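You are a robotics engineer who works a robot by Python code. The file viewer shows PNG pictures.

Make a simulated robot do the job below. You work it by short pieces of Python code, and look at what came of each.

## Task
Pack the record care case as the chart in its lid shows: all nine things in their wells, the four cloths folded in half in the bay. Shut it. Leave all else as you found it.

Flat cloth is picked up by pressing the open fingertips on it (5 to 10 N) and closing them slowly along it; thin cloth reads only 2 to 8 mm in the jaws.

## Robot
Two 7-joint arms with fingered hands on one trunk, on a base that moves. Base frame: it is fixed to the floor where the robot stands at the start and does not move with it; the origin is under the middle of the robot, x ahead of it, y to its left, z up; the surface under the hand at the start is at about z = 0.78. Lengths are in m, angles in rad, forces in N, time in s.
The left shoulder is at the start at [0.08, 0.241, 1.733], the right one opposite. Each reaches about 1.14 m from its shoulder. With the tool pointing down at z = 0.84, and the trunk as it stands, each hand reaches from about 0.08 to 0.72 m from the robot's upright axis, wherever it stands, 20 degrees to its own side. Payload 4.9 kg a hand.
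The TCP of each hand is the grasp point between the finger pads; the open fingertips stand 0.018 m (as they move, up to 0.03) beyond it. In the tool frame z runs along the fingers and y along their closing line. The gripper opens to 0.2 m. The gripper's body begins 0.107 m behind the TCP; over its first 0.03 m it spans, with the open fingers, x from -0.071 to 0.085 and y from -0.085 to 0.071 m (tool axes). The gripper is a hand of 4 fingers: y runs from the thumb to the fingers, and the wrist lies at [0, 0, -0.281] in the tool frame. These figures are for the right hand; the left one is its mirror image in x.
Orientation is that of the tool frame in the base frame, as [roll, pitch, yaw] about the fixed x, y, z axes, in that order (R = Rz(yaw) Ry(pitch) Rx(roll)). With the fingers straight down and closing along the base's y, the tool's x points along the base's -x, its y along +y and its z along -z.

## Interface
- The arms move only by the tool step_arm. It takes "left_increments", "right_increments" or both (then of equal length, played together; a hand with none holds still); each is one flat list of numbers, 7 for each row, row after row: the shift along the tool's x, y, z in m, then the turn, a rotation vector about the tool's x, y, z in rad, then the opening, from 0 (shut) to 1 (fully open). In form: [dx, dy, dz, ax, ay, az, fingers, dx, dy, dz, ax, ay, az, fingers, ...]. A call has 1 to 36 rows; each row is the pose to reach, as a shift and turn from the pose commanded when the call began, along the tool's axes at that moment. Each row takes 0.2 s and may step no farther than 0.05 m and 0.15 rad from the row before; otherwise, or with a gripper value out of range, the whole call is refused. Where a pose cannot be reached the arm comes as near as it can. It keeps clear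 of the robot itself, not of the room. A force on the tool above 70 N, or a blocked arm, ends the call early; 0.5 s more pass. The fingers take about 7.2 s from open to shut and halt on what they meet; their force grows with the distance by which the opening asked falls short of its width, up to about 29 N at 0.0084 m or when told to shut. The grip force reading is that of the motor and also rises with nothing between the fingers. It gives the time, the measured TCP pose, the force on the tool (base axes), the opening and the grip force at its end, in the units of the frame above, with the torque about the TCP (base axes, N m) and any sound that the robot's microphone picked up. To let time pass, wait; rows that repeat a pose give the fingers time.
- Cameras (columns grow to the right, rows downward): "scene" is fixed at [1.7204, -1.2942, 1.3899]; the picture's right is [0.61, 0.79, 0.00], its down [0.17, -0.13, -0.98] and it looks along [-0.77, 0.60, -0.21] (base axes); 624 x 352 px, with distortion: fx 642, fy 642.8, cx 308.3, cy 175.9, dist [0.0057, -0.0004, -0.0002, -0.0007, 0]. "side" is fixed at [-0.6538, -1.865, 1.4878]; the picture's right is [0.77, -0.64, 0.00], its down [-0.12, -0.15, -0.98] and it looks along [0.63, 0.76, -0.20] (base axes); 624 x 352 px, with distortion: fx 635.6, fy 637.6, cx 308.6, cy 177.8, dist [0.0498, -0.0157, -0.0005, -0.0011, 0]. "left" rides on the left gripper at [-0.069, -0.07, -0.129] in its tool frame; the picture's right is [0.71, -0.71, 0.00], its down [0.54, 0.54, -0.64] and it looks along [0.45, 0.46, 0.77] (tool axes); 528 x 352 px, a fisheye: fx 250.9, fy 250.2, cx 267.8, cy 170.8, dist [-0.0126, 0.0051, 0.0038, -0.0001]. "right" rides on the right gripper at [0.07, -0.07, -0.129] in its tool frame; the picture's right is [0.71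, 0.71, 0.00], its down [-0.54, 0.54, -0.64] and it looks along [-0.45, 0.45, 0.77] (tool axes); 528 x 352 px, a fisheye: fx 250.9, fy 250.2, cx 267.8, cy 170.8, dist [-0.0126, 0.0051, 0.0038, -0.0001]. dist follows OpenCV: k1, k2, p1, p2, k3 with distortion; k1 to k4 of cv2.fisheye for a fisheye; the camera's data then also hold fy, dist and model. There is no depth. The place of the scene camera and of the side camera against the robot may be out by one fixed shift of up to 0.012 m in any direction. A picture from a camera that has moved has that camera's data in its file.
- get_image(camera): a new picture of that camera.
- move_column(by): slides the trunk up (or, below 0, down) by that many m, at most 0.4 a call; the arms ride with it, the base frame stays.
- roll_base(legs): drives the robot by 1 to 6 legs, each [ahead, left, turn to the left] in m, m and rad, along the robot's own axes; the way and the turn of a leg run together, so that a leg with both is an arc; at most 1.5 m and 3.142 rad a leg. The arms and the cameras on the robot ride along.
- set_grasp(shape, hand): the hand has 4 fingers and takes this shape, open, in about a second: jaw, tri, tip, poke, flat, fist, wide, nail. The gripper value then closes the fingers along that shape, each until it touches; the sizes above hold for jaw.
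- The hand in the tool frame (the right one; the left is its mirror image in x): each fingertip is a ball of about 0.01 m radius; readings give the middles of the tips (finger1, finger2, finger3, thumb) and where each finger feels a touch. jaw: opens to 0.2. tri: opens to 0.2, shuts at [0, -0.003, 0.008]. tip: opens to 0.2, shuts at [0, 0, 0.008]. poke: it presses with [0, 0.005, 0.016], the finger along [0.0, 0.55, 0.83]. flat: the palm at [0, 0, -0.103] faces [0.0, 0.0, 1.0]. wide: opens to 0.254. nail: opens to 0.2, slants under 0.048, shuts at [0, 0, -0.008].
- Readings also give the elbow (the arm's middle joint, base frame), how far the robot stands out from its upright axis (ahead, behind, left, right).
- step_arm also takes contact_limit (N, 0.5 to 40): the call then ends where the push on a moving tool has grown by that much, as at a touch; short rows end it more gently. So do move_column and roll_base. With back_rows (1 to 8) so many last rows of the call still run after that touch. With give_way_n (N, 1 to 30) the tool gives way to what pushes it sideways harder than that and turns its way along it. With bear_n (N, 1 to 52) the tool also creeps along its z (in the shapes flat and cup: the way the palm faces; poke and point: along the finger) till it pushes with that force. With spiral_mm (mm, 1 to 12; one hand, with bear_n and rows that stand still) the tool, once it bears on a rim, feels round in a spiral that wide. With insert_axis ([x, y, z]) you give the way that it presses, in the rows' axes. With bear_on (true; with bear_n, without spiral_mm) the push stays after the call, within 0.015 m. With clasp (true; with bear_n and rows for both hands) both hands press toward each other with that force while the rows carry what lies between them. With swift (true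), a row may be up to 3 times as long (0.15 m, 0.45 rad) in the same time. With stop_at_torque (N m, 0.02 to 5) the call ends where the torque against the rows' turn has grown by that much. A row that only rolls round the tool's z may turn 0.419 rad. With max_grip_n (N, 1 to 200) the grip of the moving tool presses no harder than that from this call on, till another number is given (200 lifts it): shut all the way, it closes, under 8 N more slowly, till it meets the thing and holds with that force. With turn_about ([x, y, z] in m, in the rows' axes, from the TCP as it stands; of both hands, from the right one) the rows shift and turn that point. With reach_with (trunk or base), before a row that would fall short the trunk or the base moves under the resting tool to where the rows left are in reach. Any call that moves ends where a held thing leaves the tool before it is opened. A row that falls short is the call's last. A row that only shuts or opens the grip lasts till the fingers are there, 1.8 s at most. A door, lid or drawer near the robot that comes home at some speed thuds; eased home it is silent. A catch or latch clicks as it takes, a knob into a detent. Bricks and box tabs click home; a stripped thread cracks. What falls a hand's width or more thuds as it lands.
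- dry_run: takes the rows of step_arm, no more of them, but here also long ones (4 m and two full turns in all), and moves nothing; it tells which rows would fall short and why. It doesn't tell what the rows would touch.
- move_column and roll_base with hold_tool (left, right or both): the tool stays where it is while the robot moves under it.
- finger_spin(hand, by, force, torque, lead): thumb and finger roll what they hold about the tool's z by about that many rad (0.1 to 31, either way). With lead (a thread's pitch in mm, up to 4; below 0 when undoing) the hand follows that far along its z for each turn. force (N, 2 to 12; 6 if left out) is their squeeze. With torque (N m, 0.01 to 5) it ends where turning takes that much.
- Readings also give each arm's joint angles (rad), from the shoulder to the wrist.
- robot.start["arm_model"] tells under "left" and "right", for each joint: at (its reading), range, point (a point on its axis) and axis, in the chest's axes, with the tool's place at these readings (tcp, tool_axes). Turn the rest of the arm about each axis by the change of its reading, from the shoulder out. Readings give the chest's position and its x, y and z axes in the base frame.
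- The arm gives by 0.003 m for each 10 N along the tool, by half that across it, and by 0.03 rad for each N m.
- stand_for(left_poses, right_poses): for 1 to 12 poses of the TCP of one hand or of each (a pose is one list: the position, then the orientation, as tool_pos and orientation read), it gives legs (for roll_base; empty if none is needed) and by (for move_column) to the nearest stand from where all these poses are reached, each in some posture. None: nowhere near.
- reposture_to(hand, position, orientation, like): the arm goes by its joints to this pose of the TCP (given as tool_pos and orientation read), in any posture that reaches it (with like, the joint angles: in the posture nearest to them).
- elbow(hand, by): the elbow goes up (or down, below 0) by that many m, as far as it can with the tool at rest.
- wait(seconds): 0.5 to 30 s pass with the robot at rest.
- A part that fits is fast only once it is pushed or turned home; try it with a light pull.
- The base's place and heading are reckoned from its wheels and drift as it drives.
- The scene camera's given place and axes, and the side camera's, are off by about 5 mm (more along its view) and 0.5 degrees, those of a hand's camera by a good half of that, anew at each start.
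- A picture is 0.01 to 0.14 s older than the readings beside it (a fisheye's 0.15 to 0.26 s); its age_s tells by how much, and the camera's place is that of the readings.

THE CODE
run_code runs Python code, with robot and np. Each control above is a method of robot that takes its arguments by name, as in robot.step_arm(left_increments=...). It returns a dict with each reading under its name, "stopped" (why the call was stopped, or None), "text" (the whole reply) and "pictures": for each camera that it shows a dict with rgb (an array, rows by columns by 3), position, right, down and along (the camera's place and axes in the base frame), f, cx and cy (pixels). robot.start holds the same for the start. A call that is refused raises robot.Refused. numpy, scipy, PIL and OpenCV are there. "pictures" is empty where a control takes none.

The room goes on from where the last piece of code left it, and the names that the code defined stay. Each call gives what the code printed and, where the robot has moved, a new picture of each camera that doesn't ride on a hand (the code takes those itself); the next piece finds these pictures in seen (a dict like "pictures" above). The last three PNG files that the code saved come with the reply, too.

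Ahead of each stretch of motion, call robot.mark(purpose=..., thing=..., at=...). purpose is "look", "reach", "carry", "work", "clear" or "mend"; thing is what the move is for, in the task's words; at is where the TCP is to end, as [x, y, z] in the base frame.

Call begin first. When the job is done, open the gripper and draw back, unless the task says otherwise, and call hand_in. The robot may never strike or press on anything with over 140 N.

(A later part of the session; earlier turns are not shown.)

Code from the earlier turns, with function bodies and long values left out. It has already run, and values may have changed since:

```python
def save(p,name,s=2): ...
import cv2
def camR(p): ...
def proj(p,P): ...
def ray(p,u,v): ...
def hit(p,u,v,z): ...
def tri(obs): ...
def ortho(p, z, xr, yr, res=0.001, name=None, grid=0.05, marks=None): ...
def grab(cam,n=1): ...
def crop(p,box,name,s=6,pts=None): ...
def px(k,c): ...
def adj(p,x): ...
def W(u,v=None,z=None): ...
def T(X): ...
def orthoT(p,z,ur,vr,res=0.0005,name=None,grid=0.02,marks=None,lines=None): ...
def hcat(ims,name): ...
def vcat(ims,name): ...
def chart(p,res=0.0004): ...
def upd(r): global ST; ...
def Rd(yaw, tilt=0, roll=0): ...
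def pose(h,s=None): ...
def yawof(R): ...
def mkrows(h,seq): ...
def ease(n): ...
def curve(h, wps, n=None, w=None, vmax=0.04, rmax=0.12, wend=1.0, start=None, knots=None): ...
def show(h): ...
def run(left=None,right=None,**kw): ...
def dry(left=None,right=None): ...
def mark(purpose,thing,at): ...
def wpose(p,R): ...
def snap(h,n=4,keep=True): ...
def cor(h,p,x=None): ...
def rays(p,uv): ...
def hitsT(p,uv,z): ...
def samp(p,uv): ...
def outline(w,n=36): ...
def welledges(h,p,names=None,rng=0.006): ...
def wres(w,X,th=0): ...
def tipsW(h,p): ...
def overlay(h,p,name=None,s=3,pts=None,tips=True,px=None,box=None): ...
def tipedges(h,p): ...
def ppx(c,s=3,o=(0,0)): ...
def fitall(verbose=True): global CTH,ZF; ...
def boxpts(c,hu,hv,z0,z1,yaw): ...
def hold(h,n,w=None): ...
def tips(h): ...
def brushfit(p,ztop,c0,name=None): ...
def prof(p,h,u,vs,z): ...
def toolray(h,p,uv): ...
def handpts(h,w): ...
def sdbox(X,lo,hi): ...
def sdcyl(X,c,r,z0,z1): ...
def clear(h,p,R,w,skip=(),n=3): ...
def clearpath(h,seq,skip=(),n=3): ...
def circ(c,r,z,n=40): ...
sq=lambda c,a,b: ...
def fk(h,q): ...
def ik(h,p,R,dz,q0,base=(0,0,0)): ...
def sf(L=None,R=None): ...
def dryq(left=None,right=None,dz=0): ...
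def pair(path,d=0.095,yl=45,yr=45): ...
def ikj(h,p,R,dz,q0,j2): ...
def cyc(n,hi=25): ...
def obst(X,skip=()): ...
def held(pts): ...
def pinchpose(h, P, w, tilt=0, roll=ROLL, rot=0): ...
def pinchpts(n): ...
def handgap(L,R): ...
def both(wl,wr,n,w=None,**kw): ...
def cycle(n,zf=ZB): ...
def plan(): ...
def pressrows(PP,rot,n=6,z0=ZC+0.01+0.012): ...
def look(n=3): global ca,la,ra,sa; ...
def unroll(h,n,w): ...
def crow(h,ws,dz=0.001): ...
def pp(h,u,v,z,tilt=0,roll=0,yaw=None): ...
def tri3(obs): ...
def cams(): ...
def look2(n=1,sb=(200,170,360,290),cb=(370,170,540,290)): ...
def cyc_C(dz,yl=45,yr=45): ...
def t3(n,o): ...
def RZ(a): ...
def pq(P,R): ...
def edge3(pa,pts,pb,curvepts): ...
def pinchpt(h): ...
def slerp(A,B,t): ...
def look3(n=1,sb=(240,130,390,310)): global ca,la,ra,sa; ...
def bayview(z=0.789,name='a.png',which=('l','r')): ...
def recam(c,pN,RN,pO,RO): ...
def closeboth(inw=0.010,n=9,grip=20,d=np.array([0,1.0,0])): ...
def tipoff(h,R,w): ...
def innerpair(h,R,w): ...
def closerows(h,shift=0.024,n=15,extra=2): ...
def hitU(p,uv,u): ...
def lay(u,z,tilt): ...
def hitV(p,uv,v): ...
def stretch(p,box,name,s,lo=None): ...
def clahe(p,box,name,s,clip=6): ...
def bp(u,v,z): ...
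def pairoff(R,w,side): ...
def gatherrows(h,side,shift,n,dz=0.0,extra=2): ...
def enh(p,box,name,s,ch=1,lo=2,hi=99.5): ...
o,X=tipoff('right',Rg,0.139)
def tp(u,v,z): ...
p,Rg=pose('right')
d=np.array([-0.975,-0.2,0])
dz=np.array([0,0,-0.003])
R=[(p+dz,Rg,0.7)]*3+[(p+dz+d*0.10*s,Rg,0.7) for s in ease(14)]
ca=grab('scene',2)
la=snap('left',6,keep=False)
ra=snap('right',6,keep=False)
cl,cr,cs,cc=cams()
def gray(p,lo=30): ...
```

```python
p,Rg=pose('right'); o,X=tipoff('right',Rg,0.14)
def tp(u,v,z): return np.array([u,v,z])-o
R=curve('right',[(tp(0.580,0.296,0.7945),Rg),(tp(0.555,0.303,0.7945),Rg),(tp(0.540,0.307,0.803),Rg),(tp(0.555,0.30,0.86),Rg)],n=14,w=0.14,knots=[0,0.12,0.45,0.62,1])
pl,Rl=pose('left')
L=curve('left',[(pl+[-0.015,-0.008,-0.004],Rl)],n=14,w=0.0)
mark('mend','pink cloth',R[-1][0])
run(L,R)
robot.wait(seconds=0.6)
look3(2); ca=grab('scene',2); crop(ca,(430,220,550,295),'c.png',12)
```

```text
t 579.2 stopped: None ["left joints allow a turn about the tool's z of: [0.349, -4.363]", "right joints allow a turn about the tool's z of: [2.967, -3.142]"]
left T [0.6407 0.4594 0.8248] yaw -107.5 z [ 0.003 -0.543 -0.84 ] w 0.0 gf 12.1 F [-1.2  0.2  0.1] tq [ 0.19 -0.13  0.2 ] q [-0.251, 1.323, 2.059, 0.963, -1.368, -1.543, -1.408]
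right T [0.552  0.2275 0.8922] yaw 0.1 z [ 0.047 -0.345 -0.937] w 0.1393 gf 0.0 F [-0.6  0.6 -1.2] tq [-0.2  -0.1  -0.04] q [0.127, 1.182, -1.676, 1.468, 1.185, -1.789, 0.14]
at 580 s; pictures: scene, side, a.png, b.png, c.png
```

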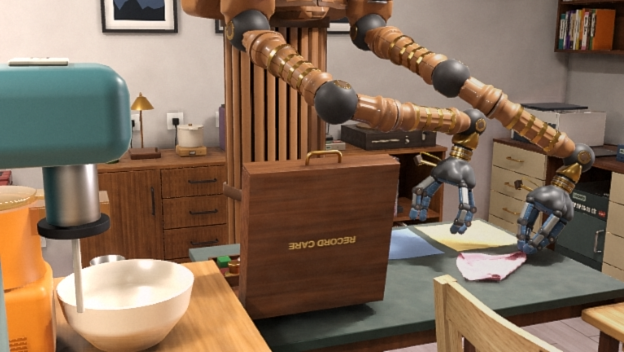

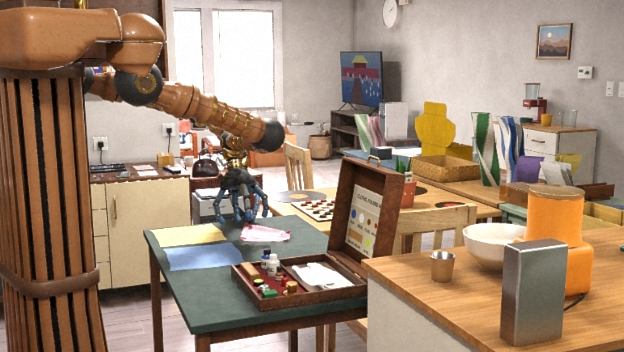

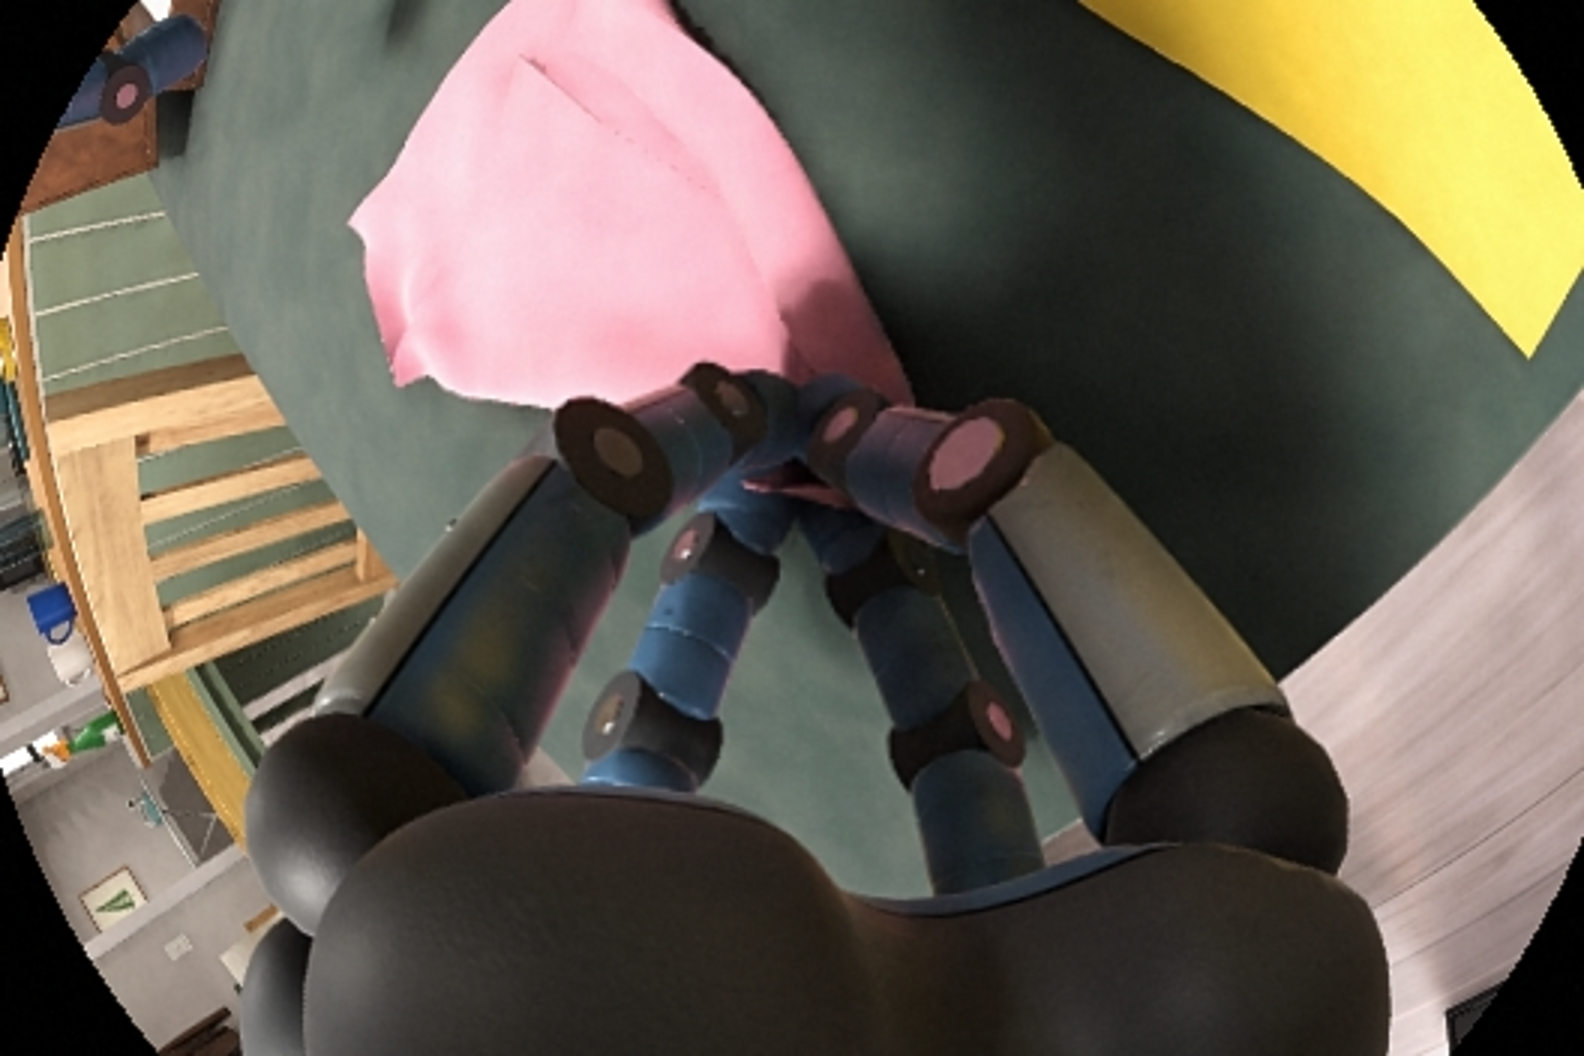

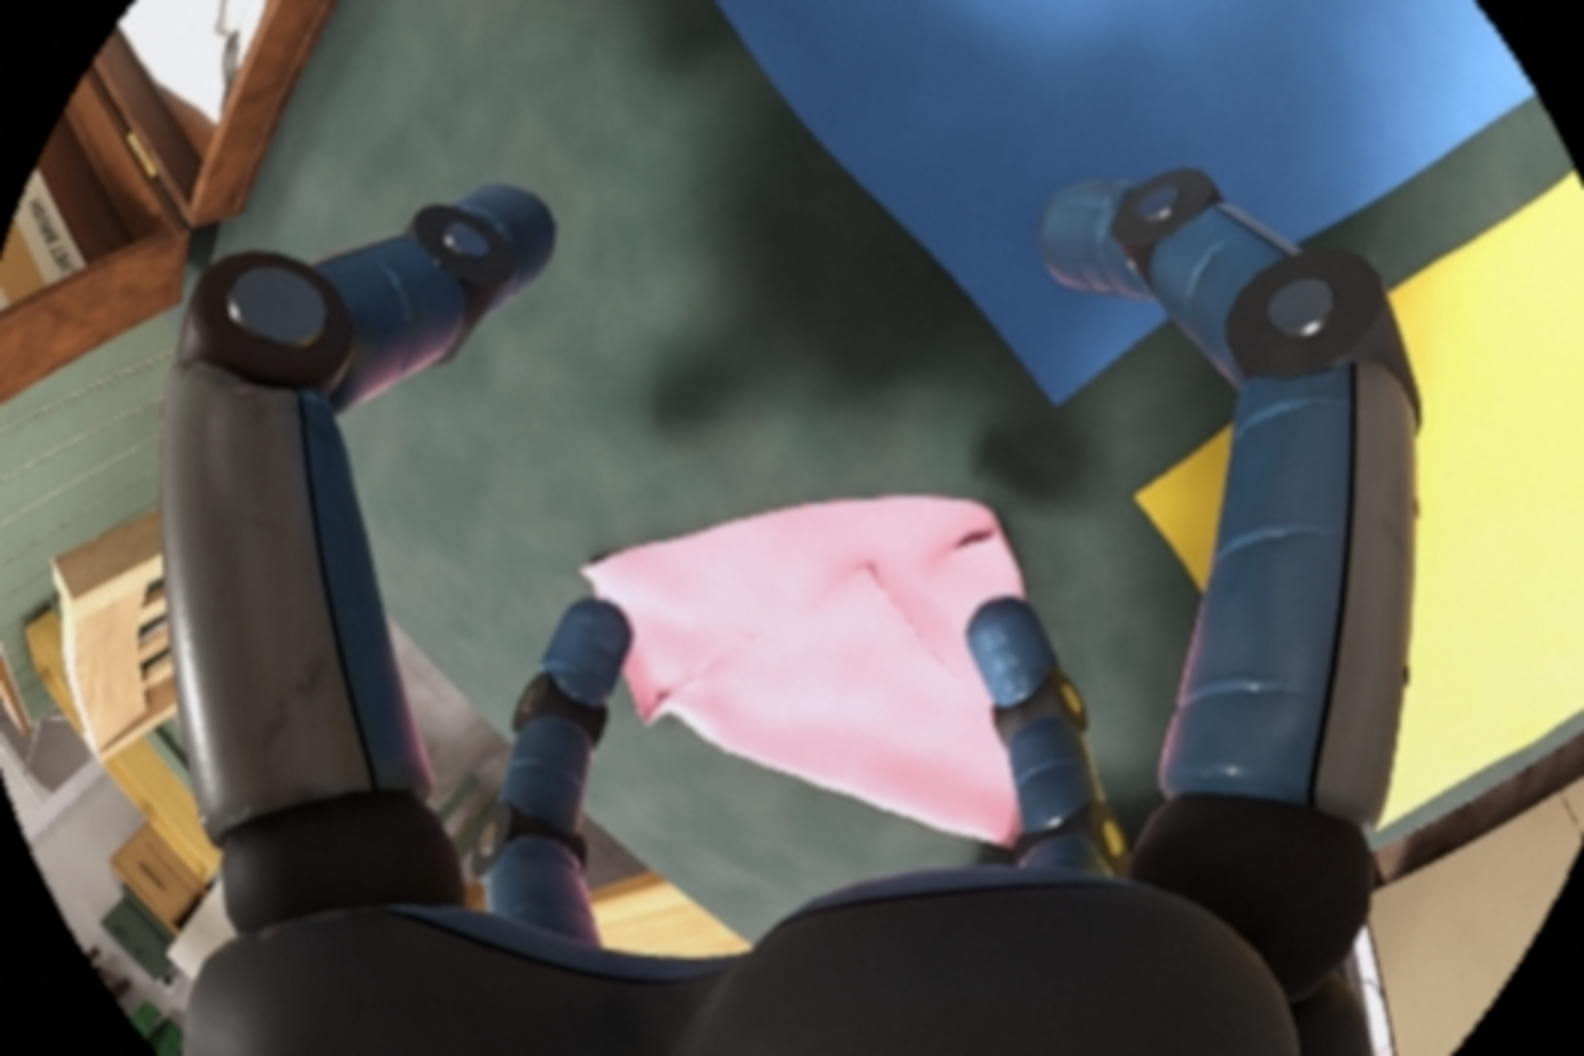

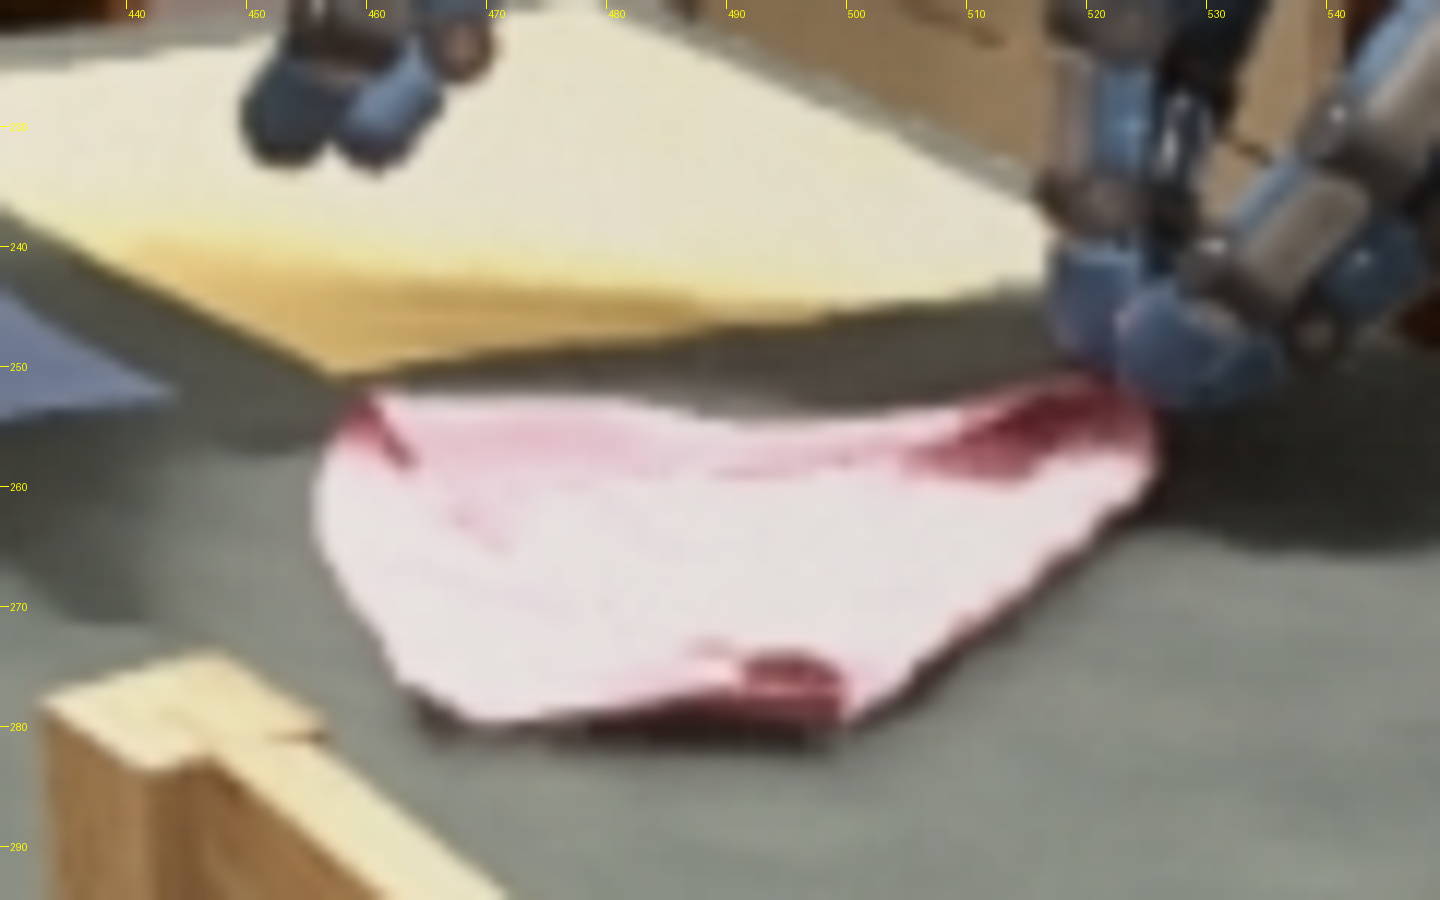

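```python
la=snap('left',6,keep=False); ra=snap('right',6,keep=False)
cl,cr,cs,cc=cams()
print('D',tri3([(cl,(523/3,55/3)),(cr,(868/3,563/3))]))
hcat([orthoT(gray(c,5),0.785,(0.54,0.80),(0.19,0.48),0.00036) for c in (cl,cr)],'c.png')
hcat([orthoT(c,0.785,(0.54,0.80),(0.19,0.48),0.00036) for c in (cl,cr)],'a.png')
```

```text
D (array([0.6128, 0.2847, 0.7842]), [0.0012, 0.0012])
at 580 s; pictures: c.png, a.png
```

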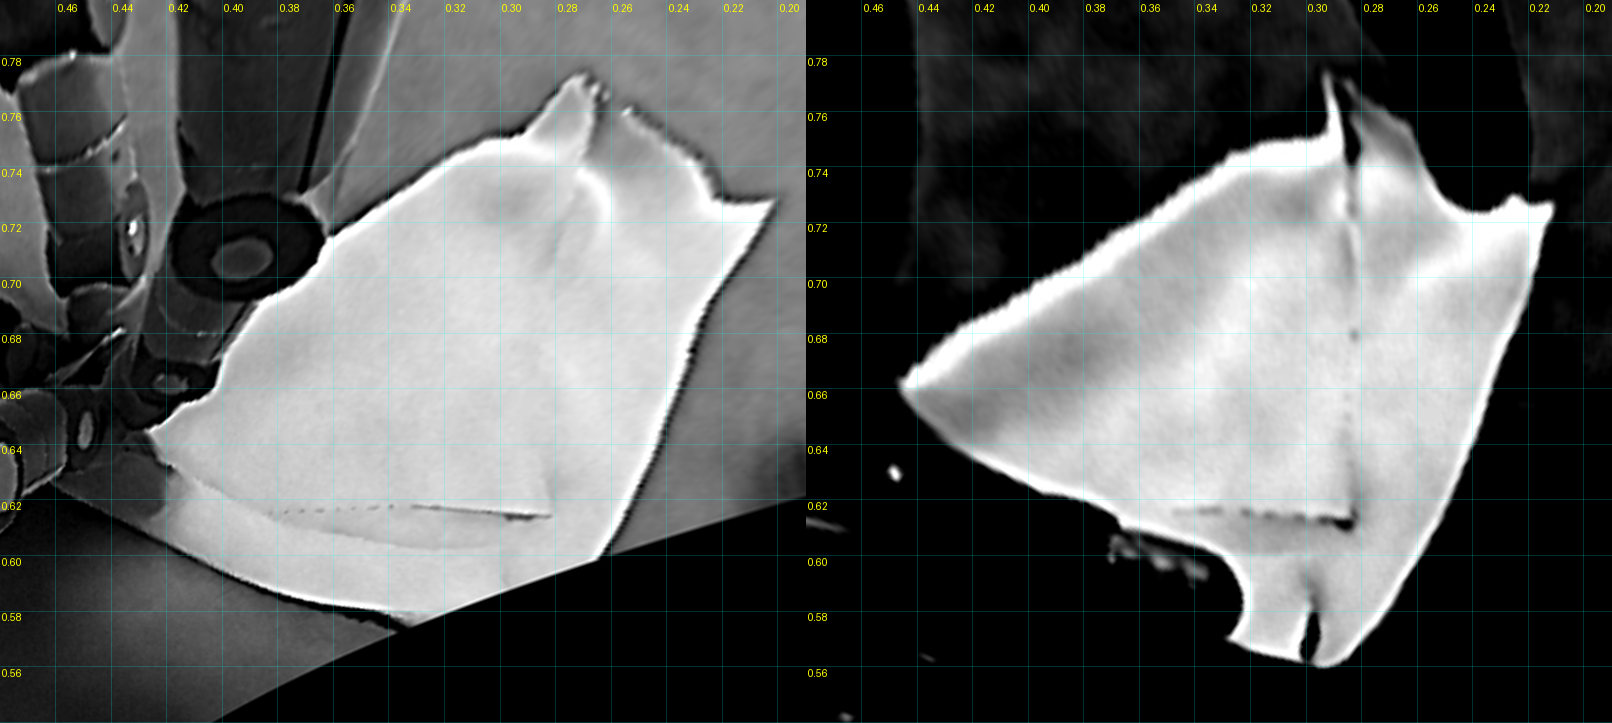

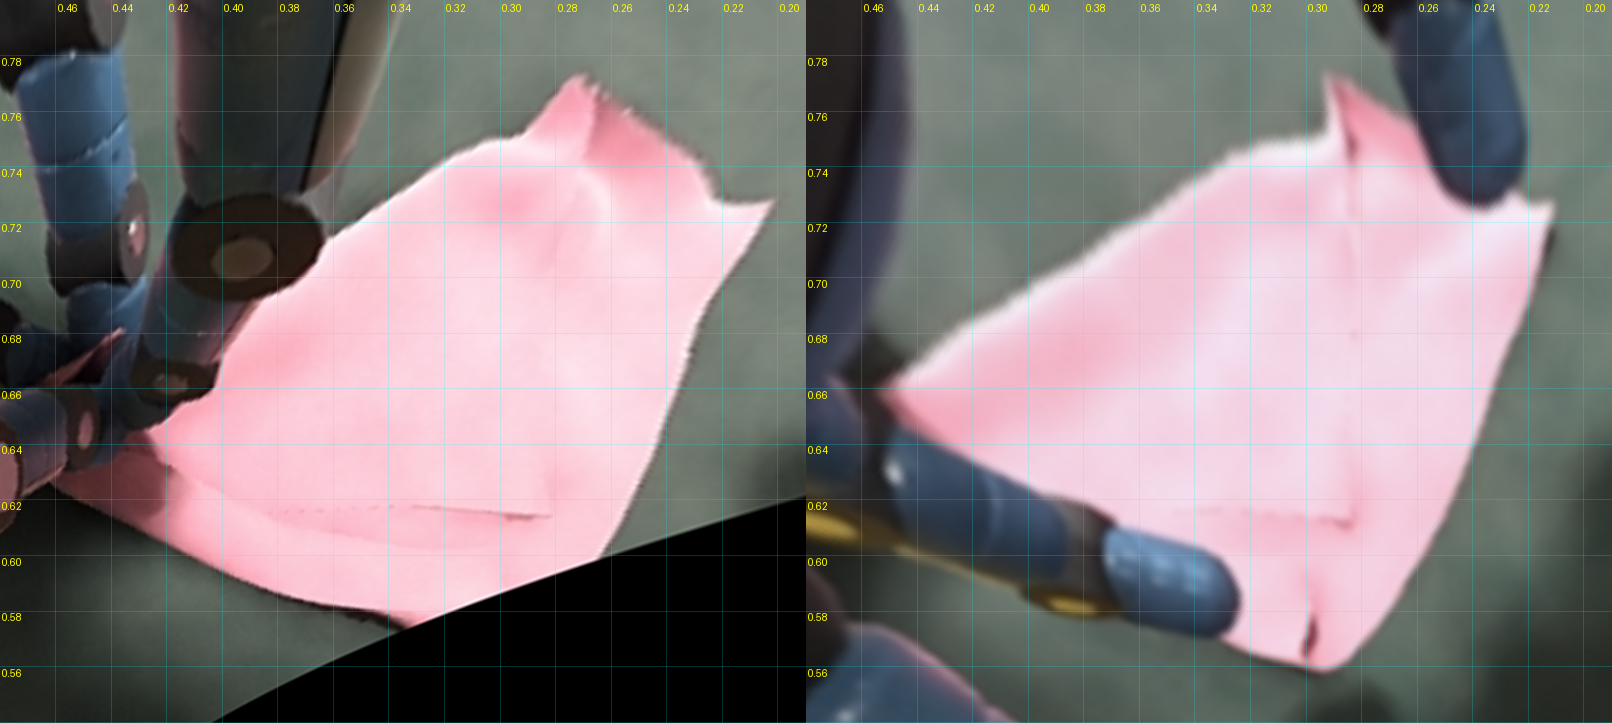

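```python
Rg=Rd(45,0,-15); w=0.11
o,X=innerpair('right',Rg,w); print(o.round(4),X.round(4))
p=np.array([0.672,0.311,0.798])-o
R=curve('right',[(p+[-0.02,-0.005,0.05],Rg),(p,Rg)],n=16,w=w,wend=0.7)
pl,Rl=pose('left')
L=curve('left',[pq(pinchpt('left')+[0.006,0.008,0.004],Rd(-105,0,-42))],n=len(R),w=0.0)
r=dry(L,R); print(handgap(L,R))
z=Rg[:,2]; dv=np.array([0,1.0,0]); dv-=z*(dv@z); dv/=np.linalg.norm(dv)
pe=p+dv*0.036+[0.027,0,-0.005]
print(handgap(L[-1:],[(pe,Rg,0.0)]),dryq(None,[(pe,Rg)]))
```

```text
[-0.      0.0423 -0.0196] [[-0.046   0.0423 -0.0196]
 [ 0.046   0.0423 -0.0196]]
every row is in reach
left fingertips at the last pose, as now bent (base frame): [[0.753, 0.233, 0.827], [0.765, 0.233, 0.821], [0.766, 0.245, 0.813], [0.75, 0.243, 0.819]]
right fingertips at the last pose, as now bent (base frame): [[0.652, 0.012, 0.824], [0.686, 0.115, 0.795], [0.793, 0.081, 0.795], [0.759, -0.023, 0.824]]
(0.0814, 6)
(0.0567, 0) every row is in reach
at 580 s; pictures: scene, side
```

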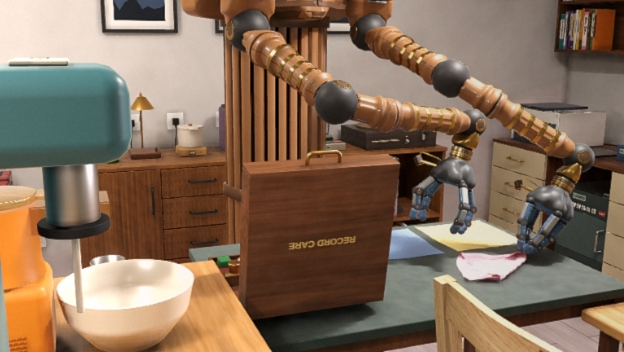

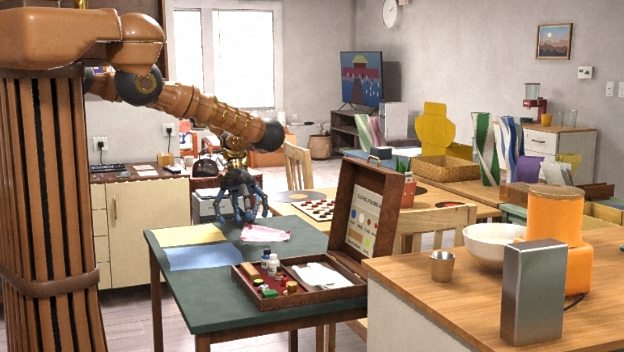

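```python
g=handgap(hold('left',1),[(pe,Rg,0.0)]); print(g,handgap(hold('left',len(R)),R))
mark('reach','pink cloth',p)
if g[0]>0.025: run(None,R)
else: run(L,R)
p,Rg=pose('right')
run(None,[(p+Rg[:,2]*0.003,Rg,0.55)]*4,bear_n=6)
robot.wait(seconds=0.5)
look3(2); enh(ra,(150,130,400,270),'c.png',6,lo=10)
print(tips('right').round(4))
```

```text
(0.0435, 0) (0.0692, 13)
t 583.5 stopped: None ["right joints allow a turn about the tool's z of: [4.189, -1.92]"]
right T [0.6725 0.27   0.8169] yaw 44.2 z [-0.002 -0.26  -0.966] w 0.1109 gf 0.0 F [-0.6 -0.5  0.6] tq [ 0.11 -0.14  0.01] q [-0.037, 1.176, -1.658, 0.888, 1.234, -1.511, -1.047]
t 584.6 stopped: None ['right_touch: [-, [-0.0051, 0.0641, 0.0188], [-0.0651, 0.005, 0.0192], -]', "right joints allow a turn about the tool's z of: [4.189, -1.92]"]
right T [0.673  0.2684 0.8106] yaw 44.3 z [ 0.003 -0.252 -0.968] w 0.1109 gf 0.0 F [ 0.4 -0.2  5.4] tq [ 0.36 -0.08 -0.06] q [-0.03, 1.168, -1.658, 0.89, 1.225, -1.497, -1.049]
tips [[0.0649, 0.0002, 0.0078], [-0.0004, 0.0641, 0.0081], [-0.0649, -0.0011, 0.008], [-0.0007, -0.0651, 0.008]]
[[0.6271 0.222  0.8145]
 [0.6278 0.3103 0.7912]
 [0.7195 0.3102 0.7916]
 [0.7197 0.2225 0.8144]]
at 585 s; pictures: scene, side, a.png, b.png, c.png
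```

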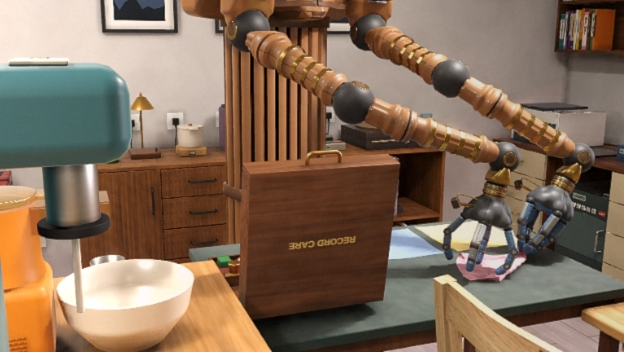

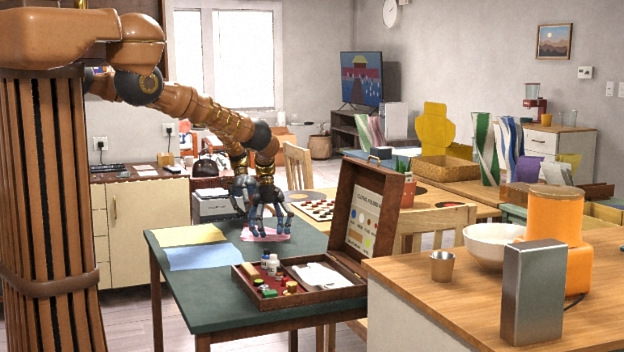

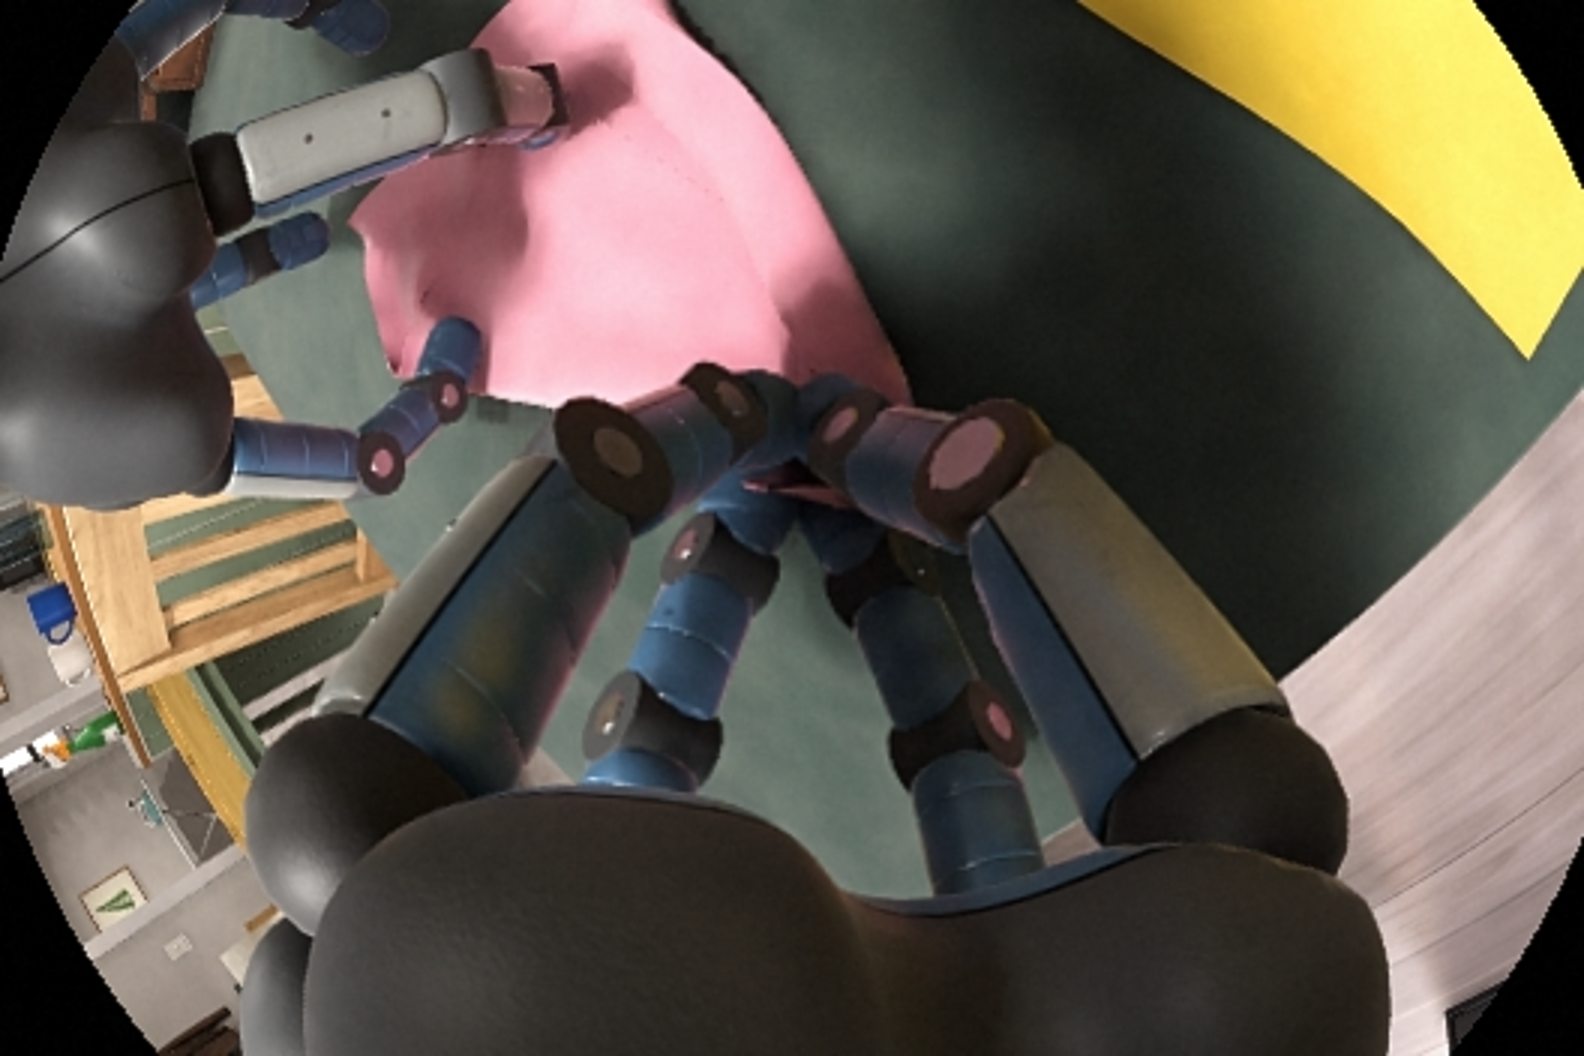

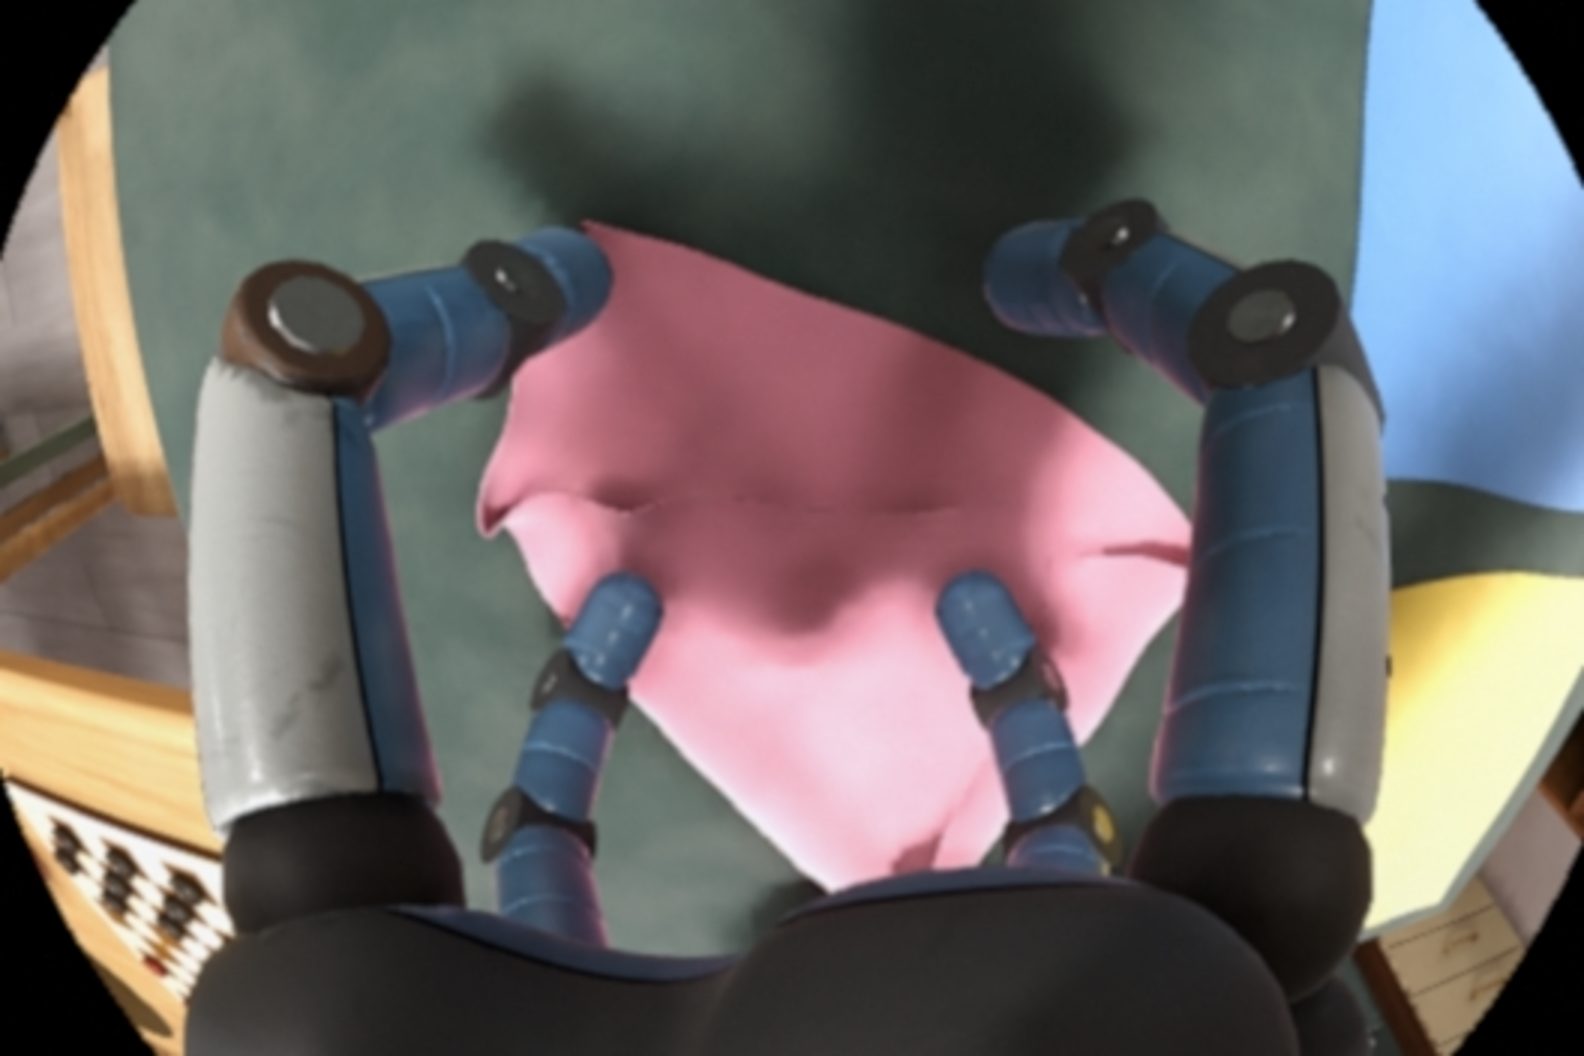

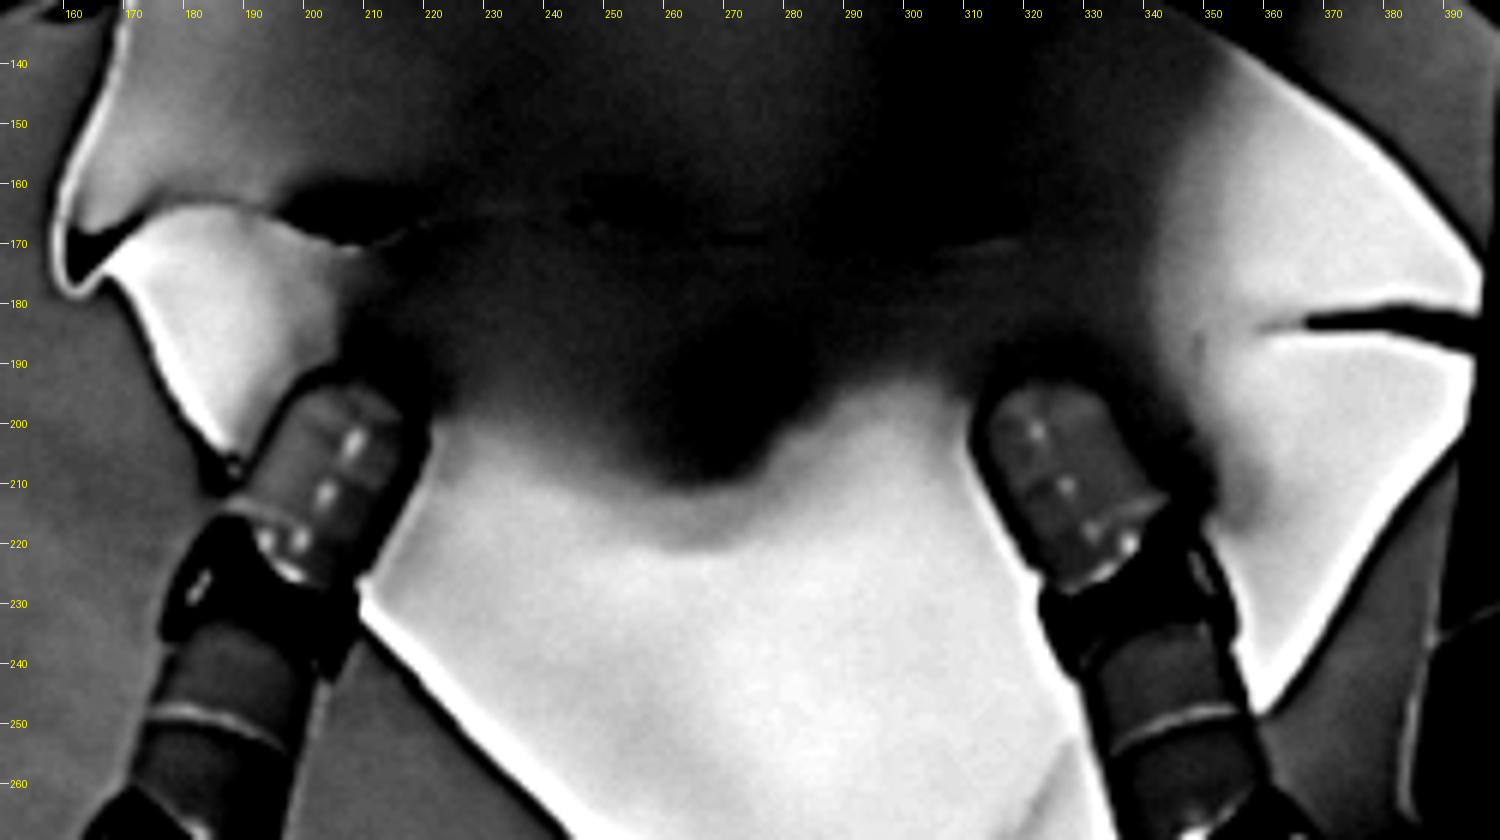

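```python
p,Rg=pose('right'); z=Rg[:,2]; dv=np.array([0,1.0,0]); dv-=z*(dv@z); dv/=np.linalg.norm(dv)
d=dv*0.035+np.array([0.026,0,0])
R=[(p+d*min(1,(i+1)/19),Rg,0.0) for i in range(22)]
mark('work','pink cloth',p+d)
run(None,R,bear_n=5,max_grip_n=12)
robot.wait(seconds=0.5)
look3(2); ca=grab('scene',2); crop(ca,(440,220,550,295),'c.png',12)
print(tips('right').round(4))
```

```text
t 590.0 stopped: None ["right joints allow a turn about the tool's z of: [4.363, -1.745]"]
right T [0.6997 0.3064 0.8051] yaw 44.3 z [-0.002 -0.257 -0.966] w 0.0 gf 11.8 F [-2.7  2.1 10.2] tq [ 0.18  0.04 -0.11] q [-0.288, 1.178, -1.573, 0.412, 1.278, -1.435, -1.283]
tips [[0.011, -0.002, 0.0126], [0.0018, 0.0093, 0.0114], [-0.0156, -0.002, 0.01], [0.0, -0.0128, 0.0102]]
[[0.6933 0.2943 0.7953]
 [0.6918 0.3086 0.7927]
 [0.712  0.3132 0.7929]
 [0.7087 0.2951 0.7975]]
at 591 s; pictures: scene, side, a.png, b.png, c.png
```

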